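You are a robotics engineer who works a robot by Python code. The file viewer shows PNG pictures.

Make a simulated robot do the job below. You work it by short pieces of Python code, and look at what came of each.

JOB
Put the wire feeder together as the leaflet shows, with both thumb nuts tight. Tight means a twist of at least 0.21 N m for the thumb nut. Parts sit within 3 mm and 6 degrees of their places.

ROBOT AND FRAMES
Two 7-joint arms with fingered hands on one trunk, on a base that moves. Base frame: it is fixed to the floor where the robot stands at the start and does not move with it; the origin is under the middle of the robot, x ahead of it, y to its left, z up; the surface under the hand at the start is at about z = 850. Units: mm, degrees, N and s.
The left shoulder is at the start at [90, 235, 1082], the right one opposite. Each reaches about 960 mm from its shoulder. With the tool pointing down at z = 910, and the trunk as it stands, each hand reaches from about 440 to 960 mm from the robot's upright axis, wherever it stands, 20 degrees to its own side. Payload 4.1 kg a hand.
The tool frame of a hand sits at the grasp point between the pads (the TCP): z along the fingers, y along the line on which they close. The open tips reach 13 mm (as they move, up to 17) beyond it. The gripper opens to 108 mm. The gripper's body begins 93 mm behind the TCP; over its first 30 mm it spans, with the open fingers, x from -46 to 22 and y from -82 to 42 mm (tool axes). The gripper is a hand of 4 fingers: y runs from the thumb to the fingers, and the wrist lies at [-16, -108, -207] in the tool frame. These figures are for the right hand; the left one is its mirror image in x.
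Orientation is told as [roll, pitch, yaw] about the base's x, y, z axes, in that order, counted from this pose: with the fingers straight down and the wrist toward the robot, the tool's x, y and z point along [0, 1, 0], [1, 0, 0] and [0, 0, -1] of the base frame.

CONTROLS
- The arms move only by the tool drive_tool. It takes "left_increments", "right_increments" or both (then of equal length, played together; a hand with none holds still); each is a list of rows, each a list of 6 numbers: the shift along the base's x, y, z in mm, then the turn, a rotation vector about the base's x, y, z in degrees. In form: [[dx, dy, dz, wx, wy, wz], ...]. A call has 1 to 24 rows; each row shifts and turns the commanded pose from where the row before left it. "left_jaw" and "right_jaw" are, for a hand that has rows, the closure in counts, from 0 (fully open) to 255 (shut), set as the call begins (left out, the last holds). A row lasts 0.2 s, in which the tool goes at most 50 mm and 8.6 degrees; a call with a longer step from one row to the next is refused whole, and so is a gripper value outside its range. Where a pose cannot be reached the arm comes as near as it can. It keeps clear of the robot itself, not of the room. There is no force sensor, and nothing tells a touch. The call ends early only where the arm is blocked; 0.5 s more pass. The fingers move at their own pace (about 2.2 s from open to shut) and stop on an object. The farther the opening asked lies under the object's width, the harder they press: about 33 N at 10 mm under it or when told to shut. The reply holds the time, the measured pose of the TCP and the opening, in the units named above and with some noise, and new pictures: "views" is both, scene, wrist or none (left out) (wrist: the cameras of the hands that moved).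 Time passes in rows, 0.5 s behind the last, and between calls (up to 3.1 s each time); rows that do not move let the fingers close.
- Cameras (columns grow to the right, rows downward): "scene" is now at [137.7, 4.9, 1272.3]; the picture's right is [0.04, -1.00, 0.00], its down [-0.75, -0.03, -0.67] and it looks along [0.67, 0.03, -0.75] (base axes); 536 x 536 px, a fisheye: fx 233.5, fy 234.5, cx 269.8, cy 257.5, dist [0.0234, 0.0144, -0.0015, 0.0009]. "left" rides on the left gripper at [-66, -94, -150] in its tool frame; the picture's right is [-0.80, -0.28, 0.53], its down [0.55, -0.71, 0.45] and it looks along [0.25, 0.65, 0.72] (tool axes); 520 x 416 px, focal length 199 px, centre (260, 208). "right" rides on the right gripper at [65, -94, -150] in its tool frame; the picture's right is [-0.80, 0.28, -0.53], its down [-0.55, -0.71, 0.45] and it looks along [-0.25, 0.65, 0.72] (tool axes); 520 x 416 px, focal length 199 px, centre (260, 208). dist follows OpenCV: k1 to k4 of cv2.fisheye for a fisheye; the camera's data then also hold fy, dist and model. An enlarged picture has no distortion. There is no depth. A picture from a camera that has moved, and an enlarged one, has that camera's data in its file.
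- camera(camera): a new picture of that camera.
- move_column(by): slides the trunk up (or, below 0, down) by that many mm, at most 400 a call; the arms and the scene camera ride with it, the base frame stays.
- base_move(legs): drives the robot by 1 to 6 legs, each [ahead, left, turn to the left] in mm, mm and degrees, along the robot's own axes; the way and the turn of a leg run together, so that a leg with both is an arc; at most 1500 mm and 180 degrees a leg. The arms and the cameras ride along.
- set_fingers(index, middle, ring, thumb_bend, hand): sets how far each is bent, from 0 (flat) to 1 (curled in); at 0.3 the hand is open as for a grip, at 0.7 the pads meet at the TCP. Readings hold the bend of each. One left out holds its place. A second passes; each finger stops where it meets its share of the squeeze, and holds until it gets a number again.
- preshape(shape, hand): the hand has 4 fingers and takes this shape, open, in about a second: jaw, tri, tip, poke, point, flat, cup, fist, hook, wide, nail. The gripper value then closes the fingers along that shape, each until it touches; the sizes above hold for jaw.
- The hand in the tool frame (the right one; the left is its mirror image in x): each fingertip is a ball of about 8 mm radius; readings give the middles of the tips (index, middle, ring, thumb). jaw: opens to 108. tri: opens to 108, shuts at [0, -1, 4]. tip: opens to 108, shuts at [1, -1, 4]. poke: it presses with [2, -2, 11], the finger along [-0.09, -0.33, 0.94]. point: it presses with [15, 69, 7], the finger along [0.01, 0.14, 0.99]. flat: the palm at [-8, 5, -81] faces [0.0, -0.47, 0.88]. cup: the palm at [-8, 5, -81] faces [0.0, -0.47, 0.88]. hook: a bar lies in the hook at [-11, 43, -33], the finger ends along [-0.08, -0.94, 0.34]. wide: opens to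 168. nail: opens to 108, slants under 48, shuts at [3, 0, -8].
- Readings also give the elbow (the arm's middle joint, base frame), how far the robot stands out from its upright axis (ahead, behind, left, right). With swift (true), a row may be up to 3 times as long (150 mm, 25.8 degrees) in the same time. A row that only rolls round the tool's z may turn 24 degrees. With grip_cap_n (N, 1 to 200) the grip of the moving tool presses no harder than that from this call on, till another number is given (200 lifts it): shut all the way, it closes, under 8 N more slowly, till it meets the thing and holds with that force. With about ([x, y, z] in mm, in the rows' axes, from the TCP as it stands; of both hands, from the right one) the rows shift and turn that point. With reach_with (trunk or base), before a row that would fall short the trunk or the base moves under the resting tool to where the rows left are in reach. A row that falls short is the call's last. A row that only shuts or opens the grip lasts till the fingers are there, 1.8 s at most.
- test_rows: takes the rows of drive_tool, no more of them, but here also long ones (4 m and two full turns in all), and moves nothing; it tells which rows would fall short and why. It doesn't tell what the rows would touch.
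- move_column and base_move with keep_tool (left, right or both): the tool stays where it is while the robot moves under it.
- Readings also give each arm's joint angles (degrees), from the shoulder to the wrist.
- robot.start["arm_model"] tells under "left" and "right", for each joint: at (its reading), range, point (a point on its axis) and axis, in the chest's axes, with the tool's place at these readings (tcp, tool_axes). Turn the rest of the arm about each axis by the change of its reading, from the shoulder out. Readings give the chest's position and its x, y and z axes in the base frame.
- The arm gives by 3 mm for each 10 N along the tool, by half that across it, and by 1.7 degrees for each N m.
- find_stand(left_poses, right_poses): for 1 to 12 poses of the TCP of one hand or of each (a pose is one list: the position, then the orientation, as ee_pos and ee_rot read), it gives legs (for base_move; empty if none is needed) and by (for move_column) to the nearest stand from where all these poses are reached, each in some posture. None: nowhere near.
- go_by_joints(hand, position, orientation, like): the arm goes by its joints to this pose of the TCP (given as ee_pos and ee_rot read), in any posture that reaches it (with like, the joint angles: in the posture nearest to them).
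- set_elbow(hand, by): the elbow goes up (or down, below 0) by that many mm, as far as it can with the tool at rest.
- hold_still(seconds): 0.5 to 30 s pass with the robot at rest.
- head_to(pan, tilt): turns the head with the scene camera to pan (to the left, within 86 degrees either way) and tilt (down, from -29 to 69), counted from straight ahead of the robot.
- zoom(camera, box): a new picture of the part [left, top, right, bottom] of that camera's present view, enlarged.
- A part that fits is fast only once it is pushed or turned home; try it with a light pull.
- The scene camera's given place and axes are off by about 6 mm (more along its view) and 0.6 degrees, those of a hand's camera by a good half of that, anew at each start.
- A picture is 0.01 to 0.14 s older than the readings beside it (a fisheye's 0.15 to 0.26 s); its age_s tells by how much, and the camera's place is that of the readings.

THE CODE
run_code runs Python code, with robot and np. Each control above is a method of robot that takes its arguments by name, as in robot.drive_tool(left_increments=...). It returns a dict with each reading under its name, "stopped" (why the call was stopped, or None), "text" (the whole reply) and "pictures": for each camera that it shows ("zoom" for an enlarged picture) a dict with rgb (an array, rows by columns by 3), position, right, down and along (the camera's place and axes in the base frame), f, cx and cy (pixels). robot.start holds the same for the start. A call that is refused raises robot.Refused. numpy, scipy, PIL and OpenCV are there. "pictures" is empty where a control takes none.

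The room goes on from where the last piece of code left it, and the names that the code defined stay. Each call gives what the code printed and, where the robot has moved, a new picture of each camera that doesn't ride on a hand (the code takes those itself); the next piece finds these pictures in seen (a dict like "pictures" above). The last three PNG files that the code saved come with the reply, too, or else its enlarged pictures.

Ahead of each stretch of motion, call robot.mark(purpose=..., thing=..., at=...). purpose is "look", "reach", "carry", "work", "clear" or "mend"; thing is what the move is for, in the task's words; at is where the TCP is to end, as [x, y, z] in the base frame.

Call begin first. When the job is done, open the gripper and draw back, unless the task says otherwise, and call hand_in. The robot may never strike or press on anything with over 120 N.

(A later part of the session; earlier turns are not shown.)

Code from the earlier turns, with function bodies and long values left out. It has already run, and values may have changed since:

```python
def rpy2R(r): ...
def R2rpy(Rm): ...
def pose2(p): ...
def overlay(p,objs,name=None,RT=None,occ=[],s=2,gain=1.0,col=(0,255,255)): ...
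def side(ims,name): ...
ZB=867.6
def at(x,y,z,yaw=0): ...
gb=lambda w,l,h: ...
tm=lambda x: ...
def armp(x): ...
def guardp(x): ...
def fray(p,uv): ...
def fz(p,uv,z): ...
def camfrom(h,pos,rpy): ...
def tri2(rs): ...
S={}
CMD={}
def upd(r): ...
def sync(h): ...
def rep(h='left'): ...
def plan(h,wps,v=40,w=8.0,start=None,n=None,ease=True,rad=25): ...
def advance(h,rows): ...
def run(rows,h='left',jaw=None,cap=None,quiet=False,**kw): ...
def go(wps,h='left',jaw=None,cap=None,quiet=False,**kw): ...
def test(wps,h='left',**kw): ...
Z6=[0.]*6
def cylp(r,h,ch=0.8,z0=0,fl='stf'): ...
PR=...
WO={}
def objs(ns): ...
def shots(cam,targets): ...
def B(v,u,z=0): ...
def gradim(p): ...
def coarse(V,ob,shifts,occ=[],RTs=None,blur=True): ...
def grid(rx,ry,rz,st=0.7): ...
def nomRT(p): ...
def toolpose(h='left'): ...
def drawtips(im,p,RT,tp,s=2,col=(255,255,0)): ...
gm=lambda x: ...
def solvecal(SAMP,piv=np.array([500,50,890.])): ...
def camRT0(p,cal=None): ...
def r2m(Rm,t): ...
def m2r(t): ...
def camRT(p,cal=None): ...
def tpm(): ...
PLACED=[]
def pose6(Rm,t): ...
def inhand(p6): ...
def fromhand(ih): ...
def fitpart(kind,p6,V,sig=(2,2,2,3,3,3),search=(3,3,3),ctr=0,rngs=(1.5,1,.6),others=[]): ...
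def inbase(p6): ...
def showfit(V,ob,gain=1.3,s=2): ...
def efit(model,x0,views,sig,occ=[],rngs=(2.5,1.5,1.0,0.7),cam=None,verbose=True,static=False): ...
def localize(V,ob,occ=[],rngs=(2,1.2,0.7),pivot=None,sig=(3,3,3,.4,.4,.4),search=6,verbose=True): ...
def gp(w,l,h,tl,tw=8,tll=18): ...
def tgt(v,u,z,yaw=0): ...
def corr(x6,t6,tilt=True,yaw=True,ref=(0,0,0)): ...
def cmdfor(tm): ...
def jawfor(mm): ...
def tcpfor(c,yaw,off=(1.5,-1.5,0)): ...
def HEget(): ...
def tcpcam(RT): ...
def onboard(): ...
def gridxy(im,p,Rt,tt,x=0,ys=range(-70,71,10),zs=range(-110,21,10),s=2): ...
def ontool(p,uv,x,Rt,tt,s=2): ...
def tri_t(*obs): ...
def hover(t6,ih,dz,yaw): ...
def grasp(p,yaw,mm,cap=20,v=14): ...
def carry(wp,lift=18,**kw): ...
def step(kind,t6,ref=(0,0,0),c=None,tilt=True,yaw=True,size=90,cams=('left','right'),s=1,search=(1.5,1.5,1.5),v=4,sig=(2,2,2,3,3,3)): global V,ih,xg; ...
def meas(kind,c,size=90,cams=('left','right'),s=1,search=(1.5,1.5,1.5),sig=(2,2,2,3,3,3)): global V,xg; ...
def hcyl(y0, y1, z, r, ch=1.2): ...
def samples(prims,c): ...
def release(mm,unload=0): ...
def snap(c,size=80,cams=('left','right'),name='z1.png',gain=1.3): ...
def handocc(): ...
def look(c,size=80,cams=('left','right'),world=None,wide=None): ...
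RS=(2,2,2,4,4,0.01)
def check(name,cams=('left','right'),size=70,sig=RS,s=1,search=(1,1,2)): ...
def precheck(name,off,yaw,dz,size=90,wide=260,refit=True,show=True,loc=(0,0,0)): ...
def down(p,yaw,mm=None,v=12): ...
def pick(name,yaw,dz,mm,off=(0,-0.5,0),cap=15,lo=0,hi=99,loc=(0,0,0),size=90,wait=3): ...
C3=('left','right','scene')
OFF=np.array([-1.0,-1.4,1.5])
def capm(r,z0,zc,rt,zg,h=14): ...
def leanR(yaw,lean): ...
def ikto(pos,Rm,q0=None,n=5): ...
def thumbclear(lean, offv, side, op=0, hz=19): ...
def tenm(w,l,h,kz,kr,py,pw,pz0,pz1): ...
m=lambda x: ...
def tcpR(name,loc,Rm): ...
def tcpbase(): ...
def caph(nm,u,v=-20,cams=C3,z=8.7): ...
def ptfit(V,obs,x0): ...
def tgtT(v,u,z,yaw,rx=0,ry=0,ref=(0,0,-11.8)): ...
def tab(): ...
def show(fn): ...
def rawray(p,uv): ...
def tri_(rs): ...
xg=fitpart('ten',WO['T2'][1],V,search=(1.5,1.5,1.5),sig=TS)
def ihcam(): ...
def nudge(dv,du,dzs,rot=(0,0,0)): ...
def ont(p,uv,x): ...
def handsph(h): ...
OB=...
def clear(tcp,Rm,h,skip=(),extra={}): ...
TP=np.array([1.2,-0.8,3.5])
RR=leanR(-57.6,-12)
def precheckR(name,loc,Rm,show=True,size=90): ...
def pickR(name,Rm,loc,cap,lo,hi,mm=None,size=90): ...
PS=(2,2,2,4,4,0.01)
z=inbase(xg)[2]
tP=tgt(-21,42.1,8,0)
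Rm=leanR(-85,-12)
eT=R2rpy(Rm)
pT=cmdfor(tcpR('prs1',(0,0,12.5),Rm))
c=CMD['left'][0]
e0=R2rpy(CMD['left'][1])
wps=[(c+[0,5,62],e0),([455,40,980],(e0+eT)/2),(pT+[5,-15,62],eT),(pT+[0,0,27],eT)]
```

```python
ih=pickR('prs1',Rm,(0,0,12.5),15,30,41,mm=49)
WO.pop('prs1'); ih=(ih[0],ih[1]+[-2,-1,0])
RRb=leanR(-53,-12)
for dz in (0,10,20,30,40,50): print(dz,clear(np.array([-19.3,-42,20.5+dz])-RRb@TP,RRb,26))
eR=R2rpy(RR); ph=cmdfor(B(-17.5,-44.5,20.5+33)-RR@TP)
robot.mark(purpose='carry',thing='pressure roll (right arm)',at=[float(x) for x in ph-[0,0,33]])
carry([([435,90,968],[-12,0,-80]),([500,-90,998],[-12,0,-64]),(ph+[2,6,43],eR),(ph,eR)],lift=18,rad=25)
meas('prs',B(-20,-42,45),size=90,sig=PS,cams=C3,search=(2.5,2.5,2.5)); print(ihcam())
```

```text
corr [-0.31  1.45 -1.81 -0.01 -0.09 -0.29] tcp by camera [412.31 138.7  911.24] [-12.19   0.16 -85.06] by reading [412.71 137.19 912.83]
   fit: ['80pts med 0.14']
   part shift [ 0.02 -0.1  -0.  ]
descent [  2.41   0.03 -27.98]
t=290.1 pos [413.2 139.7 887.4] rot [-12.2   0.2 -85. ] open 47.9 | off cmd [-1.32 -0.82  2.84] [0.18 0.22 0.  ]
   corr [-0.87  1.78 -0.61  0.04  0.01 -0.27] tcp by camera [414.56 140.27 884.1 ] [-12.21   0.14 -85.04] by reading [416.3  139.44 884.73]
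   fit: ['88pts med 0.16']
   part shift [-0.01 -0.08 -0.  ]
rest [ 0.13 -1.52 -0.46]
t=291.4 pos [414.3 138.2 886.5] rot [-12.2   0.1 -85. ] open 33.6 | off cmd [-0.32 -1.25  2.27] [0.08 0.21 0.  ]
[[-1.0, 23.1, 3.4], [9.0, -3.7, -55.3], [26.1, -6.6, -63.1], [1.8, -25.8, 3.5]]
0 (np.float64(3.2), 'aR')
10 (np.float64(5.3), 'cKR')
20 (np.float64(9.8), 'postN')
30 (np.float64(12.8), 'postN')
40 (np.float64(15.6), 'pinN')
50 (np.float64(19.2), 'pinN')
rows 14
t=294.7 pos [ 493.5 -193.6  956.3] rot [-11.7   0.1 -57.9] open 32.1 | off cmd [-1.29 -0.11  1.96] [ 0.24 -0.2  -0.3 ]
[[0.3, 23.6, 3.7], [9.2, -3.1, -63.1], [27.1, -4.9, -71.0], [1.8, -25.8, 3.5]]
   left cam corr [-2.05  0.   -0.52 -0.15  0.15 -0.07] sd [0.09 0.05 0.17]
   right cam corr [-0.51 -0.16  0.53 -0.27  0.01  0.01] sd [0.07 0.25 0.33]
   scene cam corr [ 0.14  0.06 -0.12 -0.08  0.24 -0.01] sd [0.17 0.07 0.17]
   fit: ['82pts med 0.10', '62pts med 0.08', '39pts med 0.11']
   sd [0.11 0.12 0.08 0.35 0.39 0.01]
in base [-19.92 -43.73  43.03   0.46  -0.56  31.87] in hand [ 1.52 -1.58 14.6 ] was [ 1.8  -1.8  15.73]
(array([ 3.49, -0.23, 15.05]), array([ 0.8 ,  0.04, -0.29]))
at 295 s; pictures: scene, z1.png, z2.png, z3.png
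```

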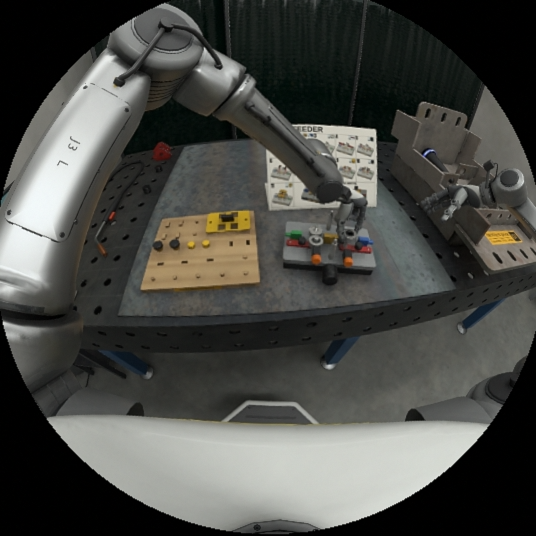

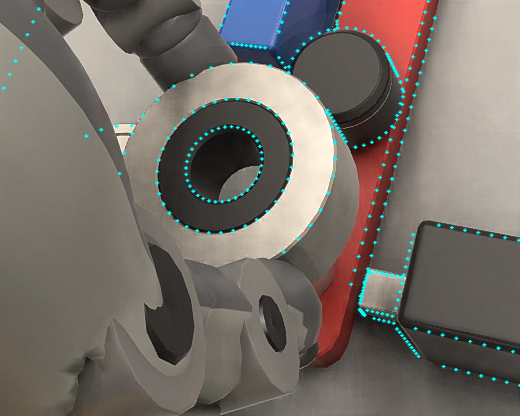

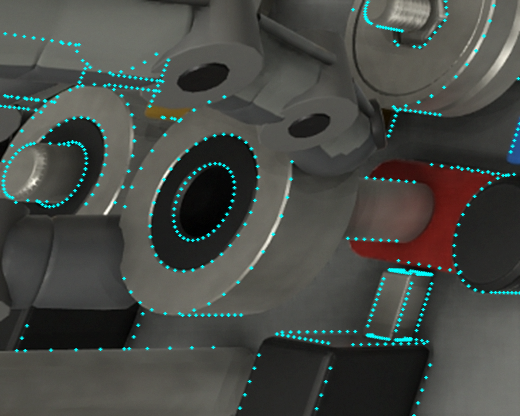

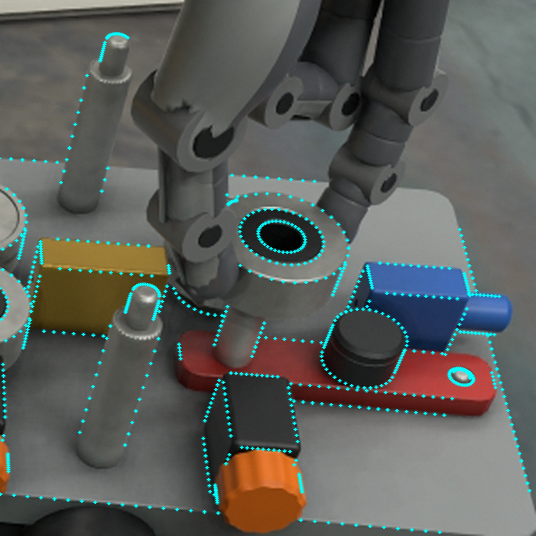

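```python
ih=inhand(xg)
nudge(0.5,1.7,[-4.5,-4])
meas('prs',B(-20,-42,38),size=80,sig=PS,cams=C3); print(ihcam())
b=inbase(xg); ih=inhand(xg); dv,du=-19.4-b[0],-41.95-b[1]
if abs(dv)<1.2 and abs(du)<1.2:
    nudge(dv*.9,du*.9,[-0.6,-3,-4])
    meas('prs',B(-20,-42,32),size=80,sig=PS,cams=C3); print(ihcam())
```

```text
t=296.5 pos [ 494.2 -192.7  948.2] rot [-11.7   0.2 -57.9] open 32.4 | off cmd [-1.23 -0.86  2.36] [ 0.33 -0.15 -0.3 ]
   left cam corr [-1.31 -0.04 -0.92 -0.15  0.23  0.01] sd [0.09 0.05 0.16]
   right cam corr [-0.46 -0.45  0.59 -0.34  0.03  0.04] sd [0.07 0.24 0.31]
   scene cam corr [ 0.01 -0.07 -0.14 -0.07  0.23 -0.01] sd [0.18 0.07 0.17]
   fit: ['67pts med 0.10', '67pts med 0.09', '50pts med 0.08']
   sd [0.11 0.12 0.07 0.35 0.36 0.01]
in base [-19.96 -42.48  33.95  -0.14  -0.67  31.87] in hand [ 1.36 -2.18 15.65] was [ 1.52 -1.58 14.6 ]
(array([ 3.18, -0.15, 15.07]), array([ 0.44, -0.14, -0.92]))
t=297.6 pos [ 494.9 -192.1  940. ] rot [-11.7   0.2 -57.9] open 32.2 | off cmd [-1.07 -0.7   1.76] [ 0.33 -0.15 -0.3 ]
   left cam corr [-0.93  0.08 -0.77 -0.1   0.22 -0.01] sd [0.08 0.05 0.16]
   right cam corr [-0.43 -0.41  0.55 -0.09  0.01  0.08] sd [0.09 0.26 0.31]
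   scene cam corr [-0.5  -0.2   0.06 -0.05  0.22 -0.06] sd [0.17 0.07 0.17]
   fit: ['83pts med 0.09', '57pts med 0.09', '49pts med 0.15']
   sd [0.12 0.13 0.08 0.38 0.39 0.01]
in base [-19.57 -41.82  26.26   0.29  -0.5   31.87] in hand [ 1.05 -2.33 15.19] was [ 1.36 -2.18 15.65]
(array([ 3.1 , -0.24, 14.89]), array([ 0.45, -0.02, -1.2 ]))
at 298 s; pictures: scene, z1.png, z2.png, z3.png
```

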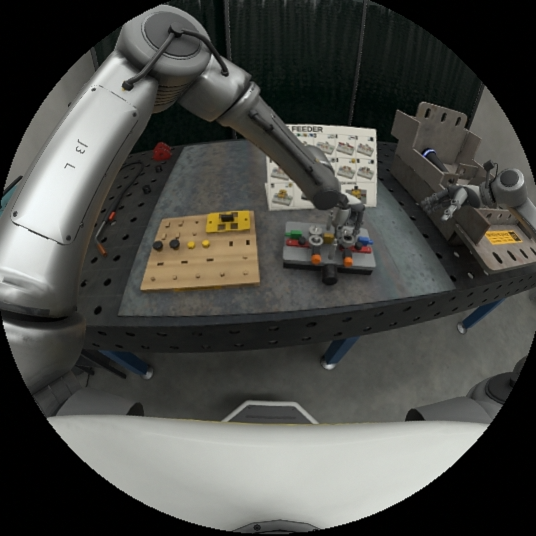

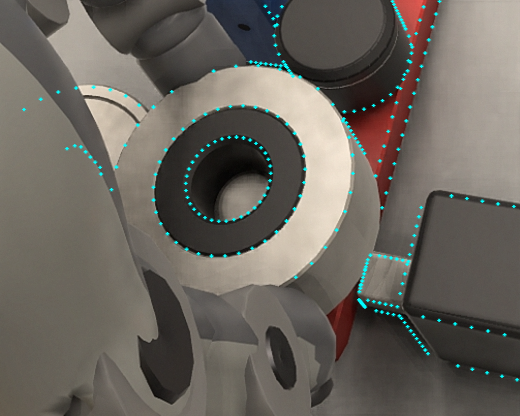

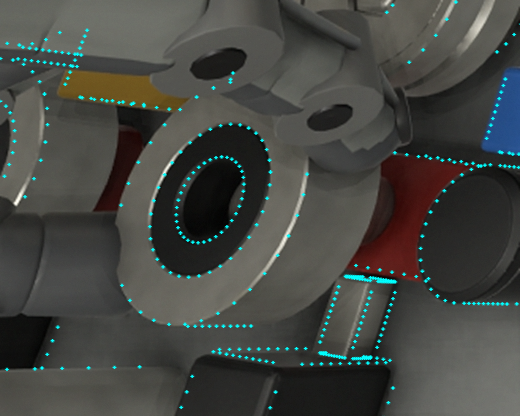

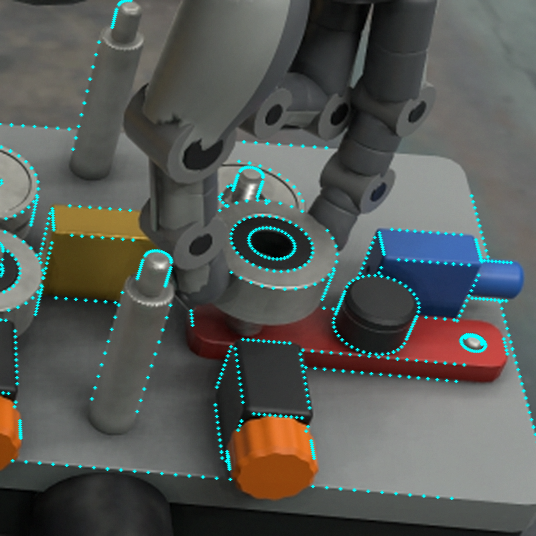

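```python
ih=inhand(xg)
nudge(-0.4,-0.1,[-3,-4])
meas('prs',B(-20,-42,25),size=80,sig=PS,cams=C3); print(ihcam())
z=inbase(xg)[2]
if z<20.8:
    ih=inhand(xg); r=z-8+0.8
    nudge(0,0,[-r*.35,-r*.4,-r*.25])
    meas('prs',B(-20,-42,18),size=80,sig=PS,cams=C3); print(ihcam())
```

```text
t=298.3 pos [ 494.  -191.6  934. ] rot [-11.7   0.2 -57.9] open 32.2 | off cmd [-1.56 -0.13  2.76] [ 0.33 -0.15 -0.3 ]
   left cam corr [-0.22 -0.99 -0.   -0.3   0.23  0.19] sd [0.12 0.05 0.16]
   right cam corr [-0.42 -0.5   0.66 -0.08  0.02  0.06] sd [0.08 0.28 0.32]
   scene cam corr [-0.33 -0.24  0.01 -0.03  0.25 -0.03] sd [0.17 0.07 0.17]
   fit: ['69pts med 0.14', '43pts med 0.16', '47pts med 0.09']
   sd [0.15 0.12 0.08 0.38 0.46 0.01]
in base [-19.88 -41.42  19.85   0.41  -0.87  31.87] in hand [ 1.61 -1.92 15.49] was [ 1.05 -2.33 15.19]
(array([ 2.74, -0.76, 14.5 ]), array([ 1.08,  0.21, -1.07]))
t=299.2 pos [ 493.7 -193.6  922.6] rot [-11.8   0.1 -57.8] open 32.2 | off cmd [-1.86 -2.13  4.02] [ 0.19 -0.12 -0.2 ]
   left cam corr [-1.46 -0.52 -1.22 -0.1   0.26 -0.17] sd [0.08 0.05 0.13]
   right cam corr [-0.5  -0.43  0.6  -0.09  0.02 -0.06] sd [0.07 0.32 0.33]
   scene cam corr [-0.04 -0.2  -0.31 -0.03  0.29 -0.04] sd [0.19 0.07 0.19]
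   fit: ['72pts med 0.08', '67pts med 0.09', '54pts med 0.04']
   sd [0.1  0.1  0.08 0.34 0.33 0.01]
in base [-20.78 -41.94   8.47   0.04  -0.82  31.97] in hand [ 1.9  -3.6  15.41] was [ 1.61 -1.92 15.49]
(array([ 3.09, -0.42, 14.86]), array([-0.27, -0.11,  0.63]))
at 299 s; pictures: scene, z1.png, z2.png, z3.png
```

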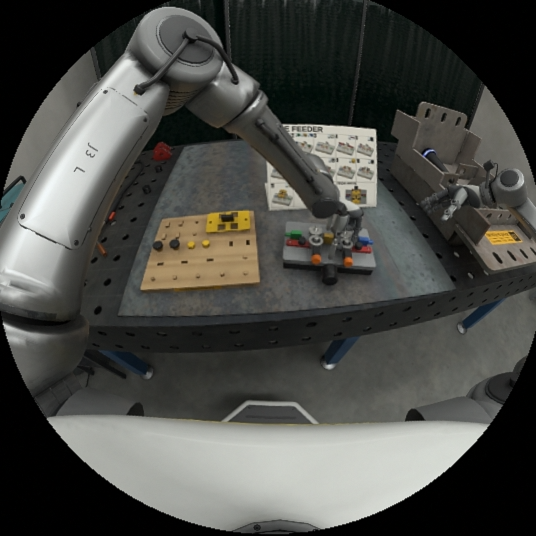

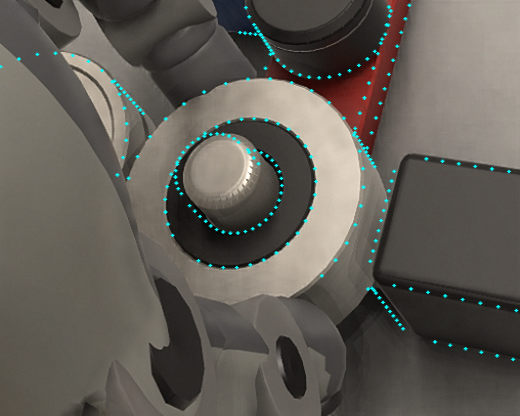

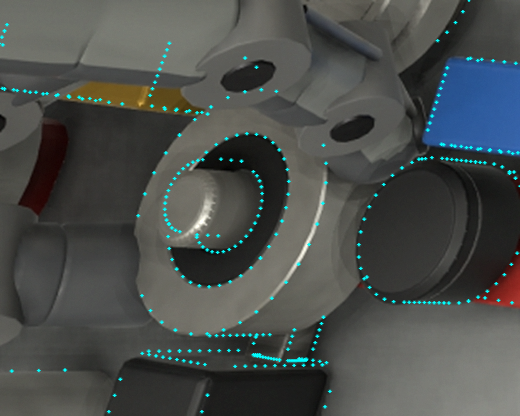

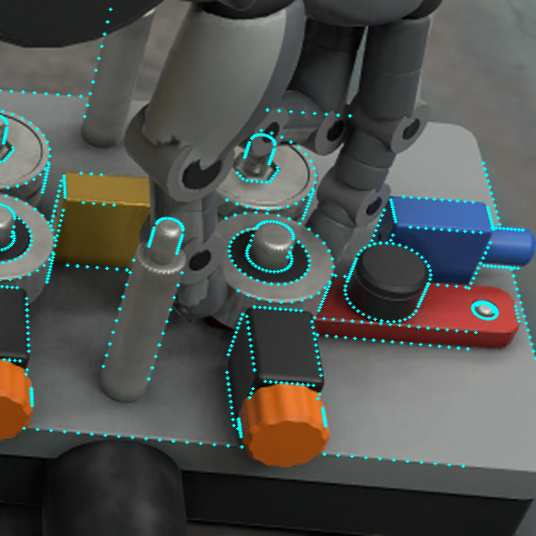

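```python
robot.mark(purpose='clear',thing='pressure roll (right arm)',at=[497,-192,990])
run([[0.3,0.3,0.8,0,0,0],Z6,Z6],jaw=jawfor(44),cap=200); print(S['left_fingertips'])
WO['prsR']=('prs',tgt(-20.5,-42,8,0)); PLACED.append('prsR')
OB['rL']=('c',-21,42,19.5,24.2); OB['rR']=('c',-20.5,-42,19.5,24.2)
def boardobs(skip):
    o={}
    for k,r,h in (('capY0',11,14),('capY1',11,14),('nut0',15.6,26),('nut1',15.6,26)):
        if k in WO and k!=skip: o[k]=('c',WO[k][1][0],WO[k][1][1],r,ZB+h)
    return o
for nm in ('capY1','capY0'):
    for yaw in (-172,-150,-135,-120,-105,-95,-82,-60,-45,-30):
        Rm=leanR(yaw,0); t=tcpR(nm,(0,0,11.8),Rm); print(nm,yaw,clear(t,Rm,23,skip=OB.keys(),extra=boardobs(nm)),ikto(cmdfor(t),Rm,n=8))
for nm,ctr in (('L',(-21,42)),('R',(-20.5,-42))):
    print(nm,[(yaw,clear(np.array([*ctr,24+11.8])-leanR(yaw,0)@TP,leanR(yaw,0),22,skip=('rL','rR','dL','dR','pL','pR'))) for yaw in (-135,-120,-105,-90,-75,-60,-45)])
```

```text
t=300.8 pos [ 494.4 -193.5  922.7] rot [-11.8   0.2 -57.8] open 43.5 | off cmd [-1.46 -2.33  3.32] [ 0.28 -0.06 -0.2 ]
[[0.7, 30.1, 4.6], [8.5, -4.5, -51.1], [26.8, -7.1, -59.6], [3.1, -30.6, 2.6]]
capY1 -172 (np.float64(31.0), 'capY0') 17
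capY1 -150 (np.float64(23.8), 'capY0') 21
capY1 -135 (np.float64(17.8), 'capY0') 26
capY1 -120 (np.float64(11.6), 'capY0') 32
capY1 -105 (np.float64(6.2), 'capY0') 41
capY1 -95 (np.float64(3.5), 'capY0') 42
capY1 -82 (np.float64(1.8), 'capY0') 36
capY1 -60 (np.float64(4.4), 'capY0') 26
capY1 -45 (np.float64(9.4), 'capY0') 22
capY1 -30 (np.float64(15.5), 'capY0') 19
capY0 -172 (np.float64(30.6), 'nut1') 16
capY0 -150 (np.float64(23.6), 'nut1') 21
capY0 -135 (np.float64(16.5), 'nut1') 25
capY0 -120 (np.float64(9.0), 'nut1') 30
capY0 -105 (np.float64(2.2), 'nut1') 39
capY0 -95 (np.float64(-1.3), 'nut1') 43
capY0 -82 (np.float64(-3.5), 'nut1') 37
capY0 -60 (np.float64(-0.6), 'nut1') 27
capY0 -45 (np.float64(5.3), 'nut1') 22
capY0 -30 (np.float64(12.7), 'nut1') 19
L [(-135, (np.float64(4.9), 'T2')), (-120, (np.float64(4.6), 'pinN')), (-105, (np.float64(5.5), 'cKL')), (-90, (np.float64(4.2), 'cKL')), (-75, (np.float64(3.8), 'brass')), (-60, (np.float64(-0.6), 'brass')), (-45, (np.float64(0.4), 'brass'))]
R [(-135, (np.float64(3.0), 'brass')), (-120, (np.float64(-0.1), 'brass')), (-105, (np.float64(3.1), 'brass')), (-90, (np.float64(1.8), 'cKR')), (-75, (np.float64(2.6), 'cKR')), (-60, (np.float64(6.3), 'cKR')), (-45, (np.float64(7.4), 'T1'))]
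at 301 s; pictures: scene
```

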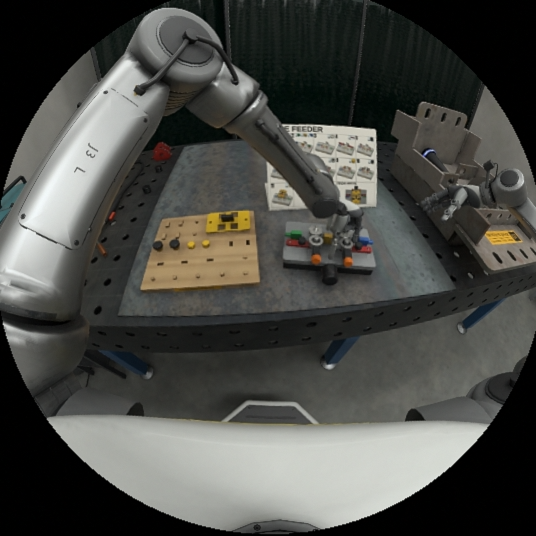

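```python
PR['capY']=[('cyl',0,0,11.05,0,13.6,'stf',0.8)]
TP=np.array([0.6,-0.8,3.5])
Rm=leanR(-48,0); eT=R2rpy(Rm); pT=cmdfor(tcpR('capY1',(0,0,11.8),Rm))
c=CMD['left'][0]; e0=R2rpy(CMD['left'][1])
run([[0,0,8,0,0,0],[0,0,20,0,0,0],[0,0,24,0,0,0],[0,0,18,0,0,0]],quiet=True)
robot.mark(purpose='reach',thing='yellow cap',at=[float(x) for x in pT])
wps=[(c+[3,35,80],e0),([510,60,990],(e0+eT)/2),(pT+[0,-15,60],eT),(pT+[0,0,26],eT)]
run(plan('left',wps,v=42,w=8.3,rad=30)+[Z6],jaw=jawfor(31))
print(precheckR('capY1',(0,0,11.8),Rm,size=70), S['left_opening'],S['left_fingertips'])
```

```text
t=305.5 pos [516.6 206.6 912.5] rot [ -0.1   0.1 -48. ] open 27.5 | off cmd [-2.77 -1.23  2.54] [0.01 0.14 0.  ]
   corr [-0.53  0.96 -0.44  0.11  0.12  0.09] tcp by camera [517.35 207.22 909.97] [ -0.13   0.28 -47.74] by reading [519.46 206.68 909.94]
   fit: ['34pts med 0.06']
   part shift [ 0.02 -0.04  0.  ]
[  3.9   -0.71 -26.94] 27.5 [[0.0, 21.2, 4.5], [9.6, -4.1, -51.2], [26.8, -7.1, -59.6], [1.3, -23.1, 2.6]]
at 306 s; pictures: scene, z1.png
```

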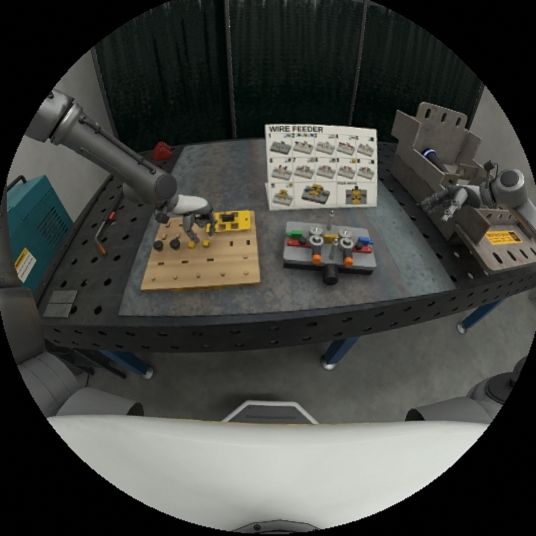

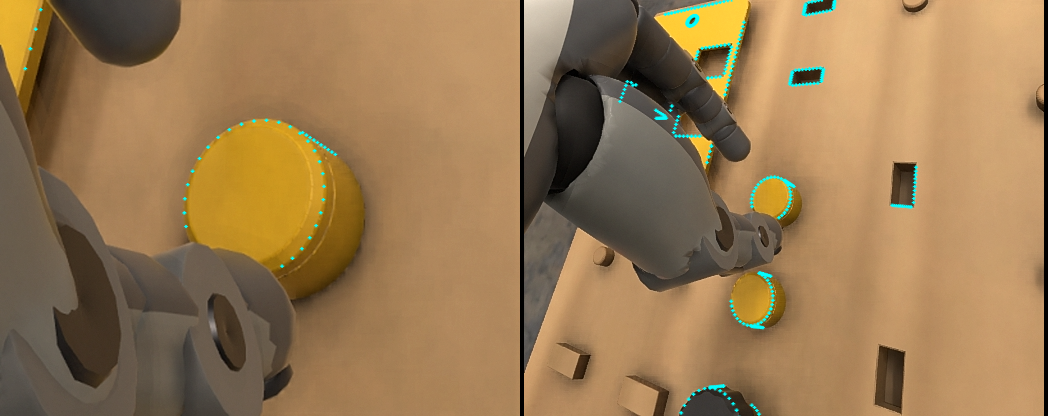

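```python
ih=pickR('capY1',Rm,(0,0,11.7),18,14,24,mm=33,size=70)
```

```text
corr [-0.54  0.97 -0.44  0.1   0.13  0.09] tcp by camera [517.34 207.25 909.96] [ -0.15   0.28 -47.74] by reading [519.46 206.68 909.94]
   fit: ['31pts med 0.05']
   part shift [ 0.02 -0.02  0.  ]
descent [  3.91  -0.72 -27.04]
t=306.6 pos [517.8 206.2 885.1] rot [ -0.1   0.1 -48. ] open 31.1 | off cmd [-4.69 -1.05  1.58] [0.01 0.14 0.  ]
   corr [-0.24 -0.09 -0.09  0.09  0.19  0.07] tcp by camera [519.8  206.66 883.17] [ -0.17   0.36 -47.69] by reading [520.66 206.32 882.54]
   fit: ['49pts med 0.04']
   part shift [ 0.08 -0.05  0.  ]
rest [ 1.51 -0.17  0.  ]
t=307.9 pos [519.2 206.9 885.2] rot [ -0.1   0.1 -48. ] open 18.1 | off cmd [-4.35 -0.24  1.68] [0.01 0.14 0.  ]
[[-0.2, 15.2, 3.9], [8.7, -4.3, -55.5], [26.3, -8.1, -63.2], [-0.7, -17.3, 3.4]]
at 308 s; pictures: scene, z3.png
```

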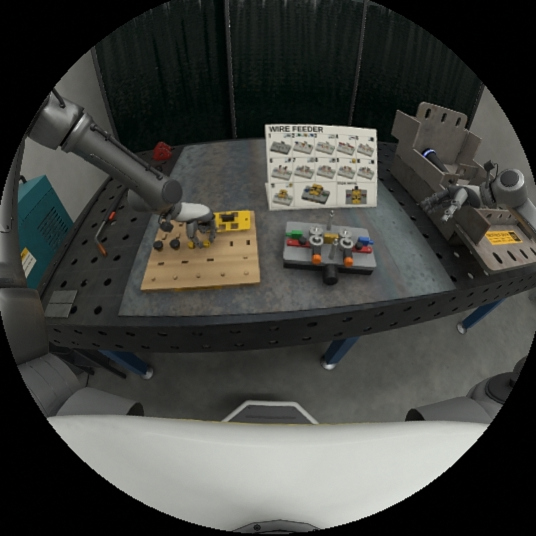

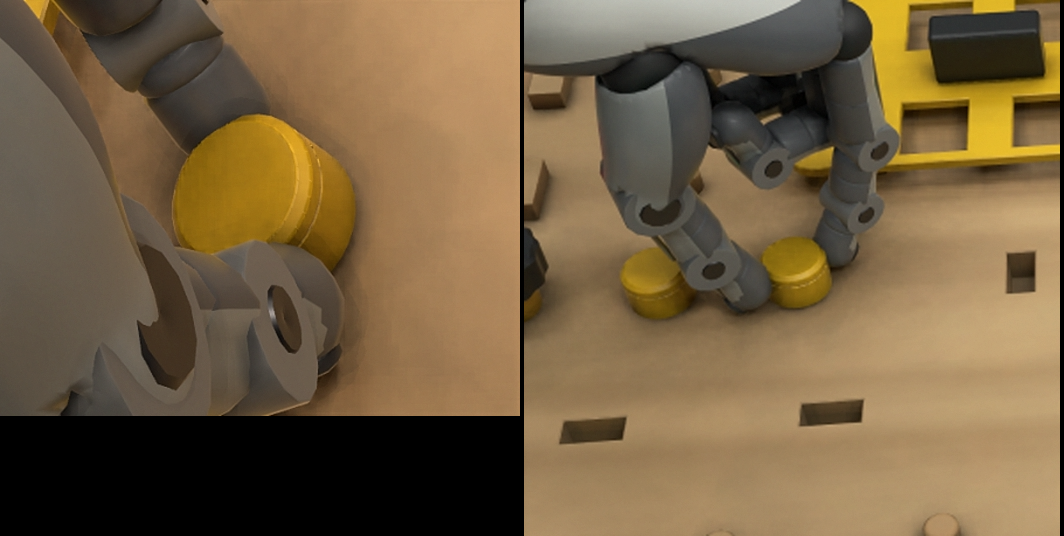

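```python
WO.pop('capY1'); ih=(ih[0],ih[1]+[-2.5,-1,0])
RR=leanR(-55,0); eR=R2rpy(RR); tC=tgt(-20.3,-42,24,0)
ph=cmdfor(B(-20.3,-42.5,24+20)-RR@ih[1])
robot.mark(purpose='carry',thing='yellow cap (right arm)',at=[float(x) for x in ph-[0,0,20]])
carry([([518,140,968],[0,0,-49]),([508,-80,998],[0,0,-53]),(ph+[2,6,40],eR),(ph,eR)],lift=18,rad=25)
meas('capK',B(-20,-42,45),size=75,sig=RS,cams=C3,search=(2.5,2.5,2.5)); print(ihcam())
```

```text
rows 15
time_s: 311.0
left_ee_pos: [494.1, -159.6, 999.6]
left_ee_rot: [-0.2, 0.1, -54.7]
left_opening: 16.1
left_shape: tip
left_bend: [0.64, 1.0, 1.0, 0.64]
left_fingertips: [[-0.2, 15.2, 3.9], [9.0, -1.9, -64.6], [26.7, -4.2, -70.8], [-0.7, -17.3, 3.4]]
left_joint angles: [142.4, 12.6, -132.1, 102.9, 145.9, 0.5, 15.1]
left_elbow: [248.0, 92.8, 1443.2]
left hand out of reach, approached as far as the arm can: row 13 (row 13: the arm would meet the robot's body; short by 38.0 mm and 0.0 degrees)
right_ee_pos: [529.8, -445.6, 1031.3]
right_ee_rot: [44.9, 20.1, -10.0]
right_opening: 107.8
right_shape: jaw
right_bend: [0.3, 0.3, 0.3, 0.3]
right_fingertips: [[8.7, 60.7, 4.2], [-10.3, 62.3, 3.4], [-28.5, 62.2, 0.1], [-6.2, -60.9, 2.0]]
right_joint angles: [38.3, 86.4, -35.5, 76.1, -55.9, 63.7, -156.5]
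right_elbow: [115.0, -604.0, 1158.4]
left joints allow a turn about the tool's z of: [120.0, 0.0]
trunk travel left (down, up): [-655.0, 285.0]
robot x, y, heading: [-85.7, -2.2, 0.2]
stands out: [695.0, 289.0, 307.0, 699.0]
chest position: [-81.5, -1.9, 1147.3]
chest axes: [[1.0, 0.0001, -0.0037], [-0.0001, 1.0, 0.0023], [0.0037, -0.0023, 1.0]]
head pan, tilt: [2.4, 48.0]
t=311.0 pos [ 494.1 -159.6  999.6] rot [ -0.2   0.1 -54.7] open 16.1 | off cmd [-0.61 31.14 43.24] [-0.03  0.22  0.3 ]
Traceback (most recent call last):
  File "code170", line 5, in <module>
    carry([([518,140,968],[0,0,-49]),([508,-80,998],[0,0,-53]),(ph+[2,6,40],eR),(ph,eR)],lift=18,rad=25)
    ~~~~~^^^^^^^^^^^^^^^^^^^^^^^^^^^^^^^^^^^^^^^^^^^^^^^^^^^^^^^^^^^^^^^^^^^^^^^^^^^^^^^^^^^^^^^^^^^^^^^
  File "code43", line 7, in carry
    print('rows',len(rows)); run(rows); print(S['left_fingertips'])
                             ~~~^^^^^^
RuntimeError: move fell short
at 311 s; pictures: scene
```

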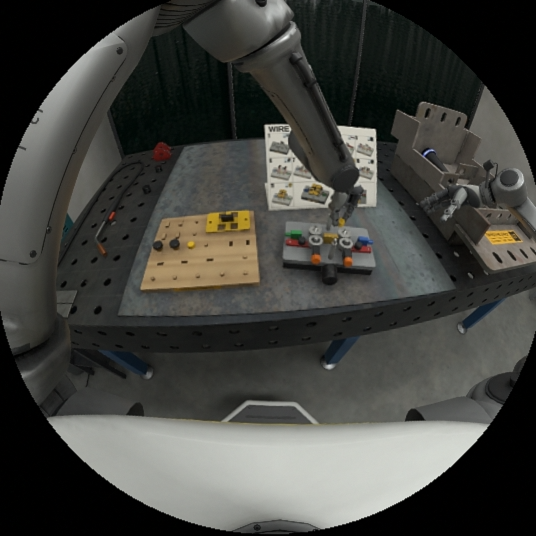

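```python
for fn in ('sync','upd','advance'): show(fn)
print(OFF)
CMD['left']=(np.array(S['left_ee_pos'])-np.array([-1.3,-1.0,2.5]),rpy2R([0,0,-55+0.3]))
def tryto(wps,**kw):
    rows=plan('left',wps,**kw); t=robot.test_rows(left_increments=rows)['text']; print(len(rows),t[:420].replace('\n',' | '))
for y in (-55,-65,-75,-95,-110):
    R_=leanR(y,0); e_=R2rpy(R_); p_=cmdfor(B(-20.3,-42.5,24+20)-R_@ih[1]); print(y,end=' '); tryto([(p_+[0,3,36],e_),(p_,e_),(p_-[0,0,28],e_)],v=25,w=6,rad=12)
```

```text
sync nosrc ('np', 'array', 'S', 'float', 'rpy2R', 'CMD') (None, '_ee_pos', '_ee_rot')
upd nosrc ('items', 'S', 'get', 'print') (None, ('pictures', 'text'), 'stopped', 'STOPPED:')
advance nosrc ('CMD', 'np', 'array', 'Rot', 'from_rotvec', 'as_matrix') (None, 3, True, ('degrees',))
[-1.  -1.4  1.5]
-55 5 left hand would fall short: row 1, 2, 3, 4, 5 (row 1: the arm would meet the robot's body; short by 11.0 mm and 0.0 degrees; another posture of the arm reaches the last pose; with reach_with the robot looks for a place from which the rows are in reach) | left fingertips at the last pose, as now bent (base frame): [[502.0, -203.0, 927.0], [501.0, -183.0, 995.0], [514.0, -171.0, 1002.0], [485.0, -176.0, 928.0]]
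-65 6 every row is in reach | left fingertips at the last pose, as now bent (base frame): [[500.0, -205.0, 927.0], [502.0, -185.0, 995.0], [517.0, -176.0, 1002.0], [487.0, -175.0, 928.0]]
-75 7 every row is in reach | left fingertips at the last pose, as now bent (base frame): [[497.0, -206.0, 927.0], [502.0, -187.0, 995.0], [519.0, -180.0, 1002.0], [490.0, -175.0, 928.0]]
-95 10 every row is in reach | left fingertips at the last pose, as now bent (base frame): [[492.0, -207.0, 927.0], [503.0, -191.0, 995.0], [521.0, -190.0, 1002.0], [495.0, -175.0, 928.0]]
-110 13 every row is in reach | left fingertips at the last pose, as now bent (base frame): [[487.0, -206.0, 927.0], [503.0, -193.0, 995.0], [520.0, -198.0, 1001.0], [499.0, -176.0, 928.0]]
at 311 s; pictures: scene
```

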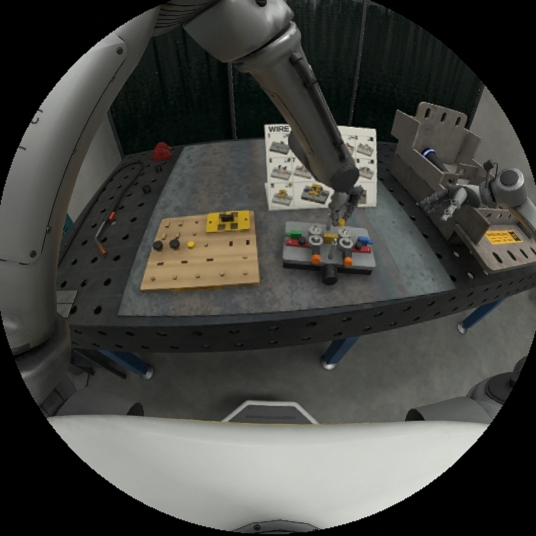

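```python
RR=leanR(-68,0); eR=R2rpy(RR); ph=cmdfor(B(-20.3,-42.5,24+20)-RR@ih[1])
wps=[(ph+[0,2,36],eR),(ph,eR)]; tryto(wps,v=22,w=6,rad=12)
run(plan('left',wps,v=22,w=6,rad=12)+[Z6])
meas('capK',B(-20,-42,45),size=75,sig=RS,cams=C3,search=(3,3,3)); print(ihcam(),S['left_elbow'])
```

```text
5 every row is in reach | left fingertips at the last pose, as now bent (base frame): [[499.0, -205.0, 955.0], [502.0, -185.0, 1023.0], [518.0, -177.0, 1030.0], [488.0, -175.0, 956.0]]
t=312.7 pos [ 494.7 -190.8  959.9] rot [ -0.3   0.  -67.9] open 16.2 | off cmd [0.15 0.51 3.54] [-0.11  0.28  0.1 ]
   left cam corr [-1.93 -0.81  0.09 -0.13  0.27 -0.09] sd [0.07 0.05 0.14]
   right cam corr [-0.32 -0.04  0.18 -0.14 -0.01  0.04] sd [0.07 0.25 0.32]
   scene cam corr [-0.28 -0.14  0.03 -0.06  0.21 -0.06] sd [0.17 0.07 0.17]
   fit: ['15pts med 0.05', '19pts med 0.04', '17pts med 0.06']
   sd [0.17 0.25 0.13 1.5  1.24 0.01]
in base [-19.41 -41.44  45.93   0.24   2.6  -15.13] in hand [-2.33 -0.99 15.32] was [-1.9 -1.8 15.2]
(array([ 0.33, -0.12, 14.59]), array([ 1.69,  0.28, -0.27])) [297.5, 116.4, 1397.1]
at 313 s; pictures: scene, z1.png, z2.png, z3.png
```

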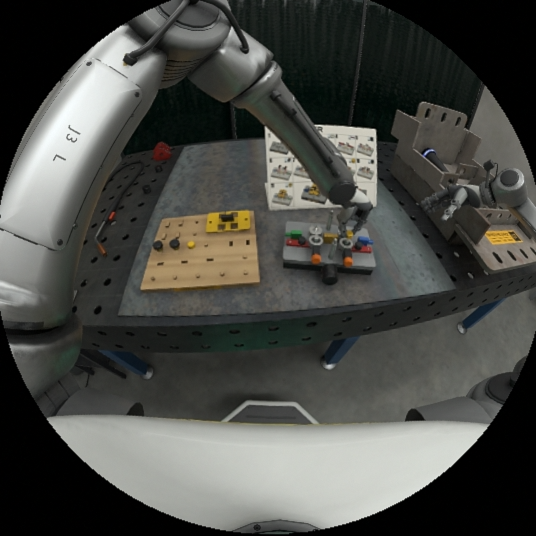

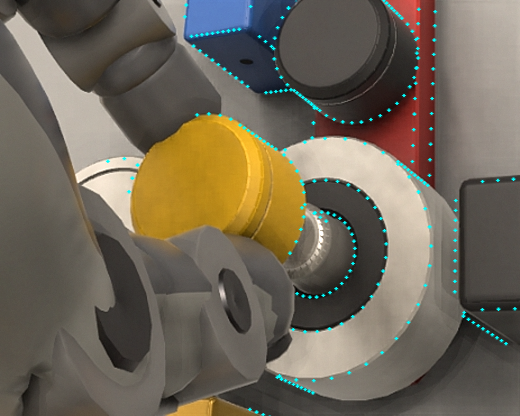

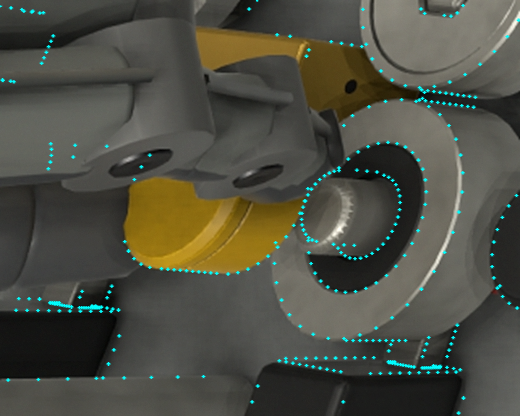

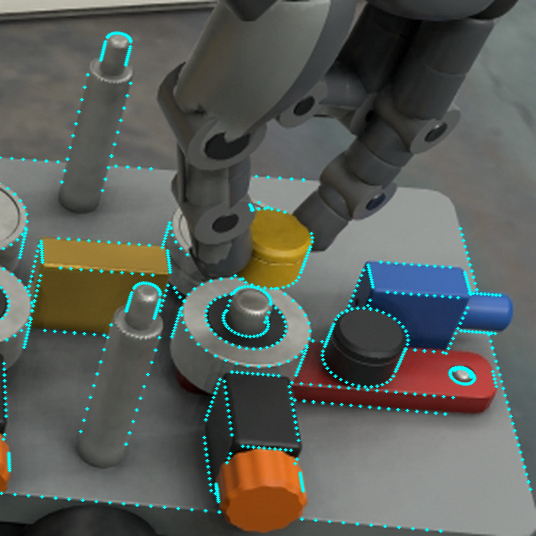

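```python
def pinfit(arm,ctr,cams=C3):
    V=look(B(*ctr,30),50,cams); p6=WO[arm][1].copy()
    occ=handocc()+objs([k for k in PLACED if k!=arm])+([(PR['capK'],pose2(xg))] if xg is not None else [])
    y=efit(lambda y:[([('cyl',0,0,5.9,24,32.5,'st',1)],pose2(tgt(ctr[0]+y[0],ctr[1]+y[1],0,0)))],[0,0],V,[1,0.5],occ=occ,rngs=(1.5,1,.6))
    r=np.array(ctr)+y; print('pin',r,efit.sd)
    side([overlay(p,[([('cyl',0,0,5.9,24,32.5,'st',1)],pose2(tgt(r[0],r[1],0,0)))],occ=occ,s=1,gain=1.2) for p in V],'z1.png'); return r
pinR=pinfit('armR',(-20.1,-42))
```

```text
left cam corr [-2.   -0.84  0.11 -0.13  0.27 -0.08] sd [0.08 0.05 0.14]
   right cam corr [-0.32 -0.09  0.2  -0.14 -0.01  0.05] sd [0.06 0.26 0.31]
   scene cam corr [-0.34 -0.15  0.04 -0.06  0.22 -0.06] sd [0.18 0.07 0.17]
   fit: ['14pts med 0.10', '15pts med 0.09', '25pts med 0.18']
pin [-20.69 -42.09] [0.12 0.1 ]
at 313 s; pictures: z1.png
```

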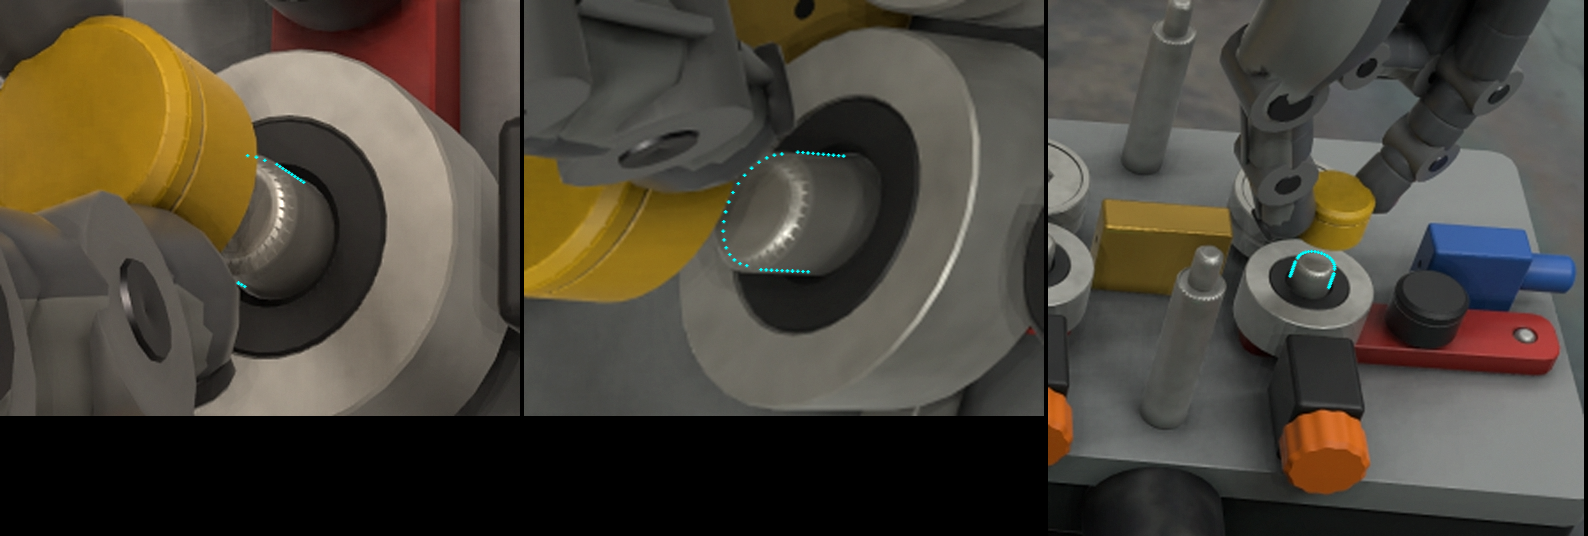

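```python
a=inbase(WO['armR'][1]); print(a); WO['armR']=(WO['armR'][0],tgt(a[0],a[1],0,np.degrees((a[0]+20.69)/38)))
Rp,tp_=pose2(inbase(WO['armR'][1])); print(tp_+Rp@[0,38,8])
ih=inhand(xg)
nudge(-1.1,-0.6,[-5,-4,-2.3])
meas('capK',B(-20,-42,38),size=65,sig=RS,cams=C3); print(ihcam())
```

```text
[-19.87 -79.94   0.     0.     0.    -0.89]
[-20.69 -41.95   8.  ]
t=314.0 pos [ 492.  -192.2  947.8] rot [ -0.3   0.  -67.9] open 16.1 | off cmd [-1.41 -0.38  2.74] [-0.11  0.28  0.1 ]
   left cam corr [-1.4  -0.7  -0.36 -0.09  0.32 -0.04] sd [0.08 0.04 0.14]
   right cam corr [-0.39 -0.4   0.63 -0.19  0.03  0.09] sd [0.06 0.25 0.31]
   scene cam corr [ 0.06 -0.19 -0.17 -0.06  0.23 -0.05] sd [0.17 0.06 0.17]
   fit: ['24pts med 0.07', '20pts med 0.05', '15pts med 0.16']
   sd [0.19 0.27 0.16 1.44 1.48 0.01]
in base [-20.79 -41.33  34.36   1.6    3.37 -15.13] in hand [-0.49 -1.99 14.78] was [-2.33 -0.99 15.32]
(array([ 0.22, -0.55, 14.47]), array([ 1.73,  0.66, -0.66]))
at 314 s; pictures: scene, z1.png, z2.png, z3.png
```

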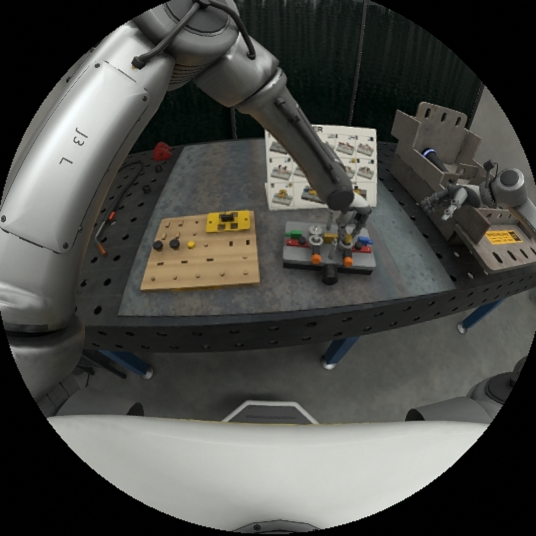

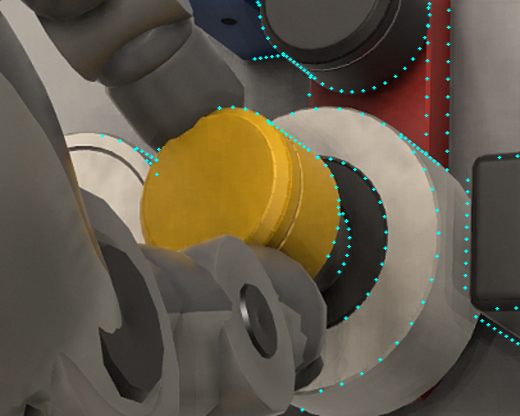

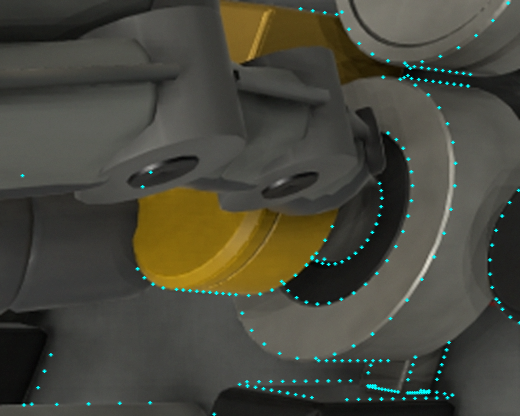

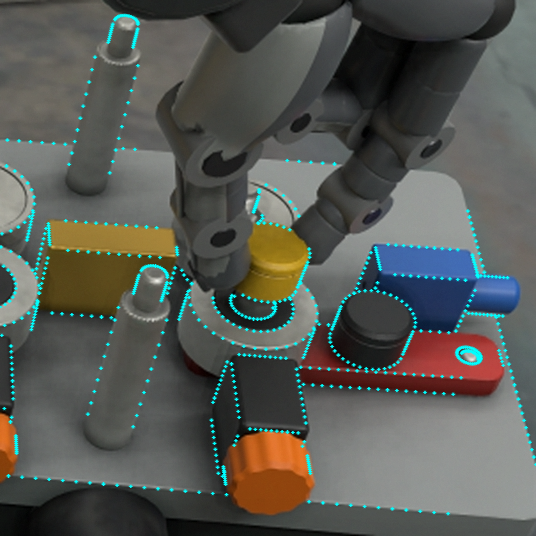

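```python
ih=inhand(xg)
nudge(0.15,-0.7,[-0.6,-2.5,-3])
meas('capK',B(-20,-42,34),size=65,sig=RS,cams=C3); print(ihcam())
```

```text
t=315.3 pos [ 493.2 -192.7  940.1] rot [ -0.3   0.  -67.9] open 16.1 | off cmd [-0.3  -0.17  1.14] [-0.11  0.28  0.1 ]
   left cam corr [-0.04 -0.72 -0.84 -0.03  0.16  0.01] sd [0.08 0.05 0.13]
   right cam corr [-0.34 -0.08  0.2  -0.03 -0.01  0.11] sd [0.07 0.28 0.31]
   scene cam corr [-0.27 -0.22 -0.03 -0.04  0.23 -0.04] sd [0.18 0.07 0.18]
   fit: ['24pts med 0.02', '18pts med 0.06', '18pts med 0.05']
   sd [0.16 0.21 0.14 1.29 1.27 0.01]
in base [-20.94 -41.86  26.86   0.52   2.89 -15.13] in hand [-1.79 -2.49 14.59] was [-0.49 -1.99 14.78]
(array([ 0.2 , -0.19, 14.9 ]), array([ 1.34,  1.18, -1.63]))
at 315 s; pictures: scene, z1.png, z2.png, z3.png
```

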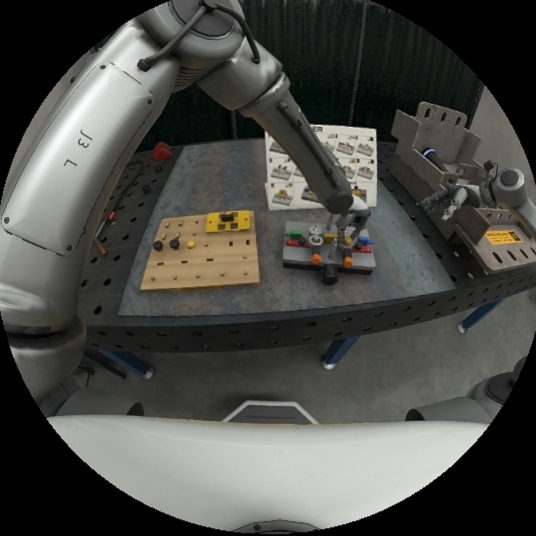

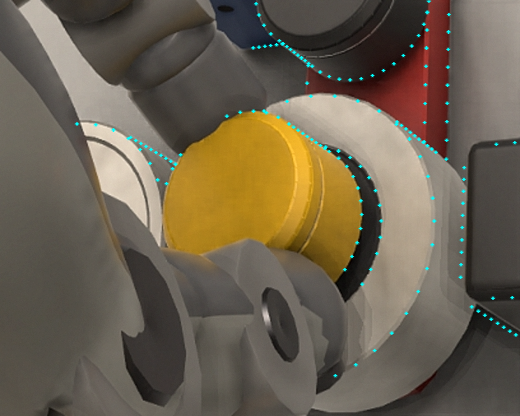

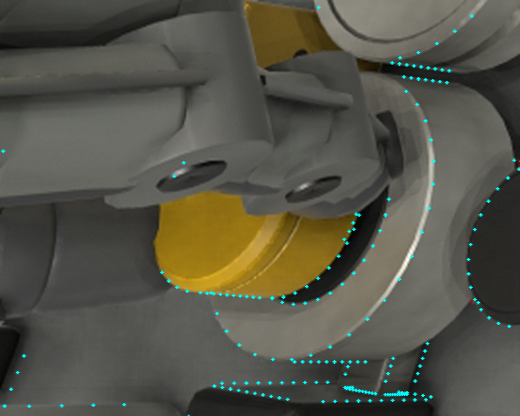

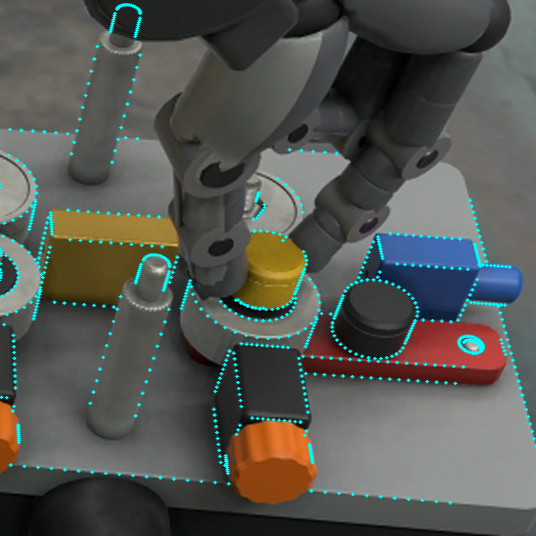

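```python
ih=inhand(xg)
robot.mark(purpose='work',thing='yellow cap (right arm)',at=[493,-192.5,936])
nudge(0,0,[-2.4,-2.6,-2.8],rot=(0,-1,0))
meas('capK',B(-20,-42,32),size=65,sig=RS,cams=C3); print(ihcam(),S['left_fingertips'])
```

```text
t=316.6 pos [ 494.2 -191.9  936.2] rot [  0.7  -0.4 -67.9] open 16.7 | off cmd [0.7  0.63 5.04] [-0.11  0.2   0.1 ]
   left cam corr [-1.6   0.71 -0.68  0.13  0.22 -0.04] sd [0.08 0.04 0.14]
   right cam corr [-0.37 -0.23  0.4  -0.14  0.01  0.07] sd [0.06 0.26 0.31]
   scene cam corr [-0.14 -0.17 -0.09 -0.05  0.24 -0.05] sd [0.18 0.07 0.17]
   fit: ['24pts med 0.04', '21pts med 0.03', '29pts med 0.05']
   sd [0.16 0.19 0.12 1.14 1.23 0.01]
in base [-20.39 -42.1   24.45   0.08   1.5  -15.11] in hand [-2.88 -1.75 13.04] was [-1.79 -2.49 14.59]
(array([-0.59, -0.49, 13.47]), array([2.45, 0.92, 2.33])) [[-2.2, 13.9, 4.2], [9.0, -1.9, -64.6], [26.7, -4.2, -70.8], [-0.7, -17.3, 3.4]]
at 317 s; pictures: scene, z1.png, z2.png, z3.png
```

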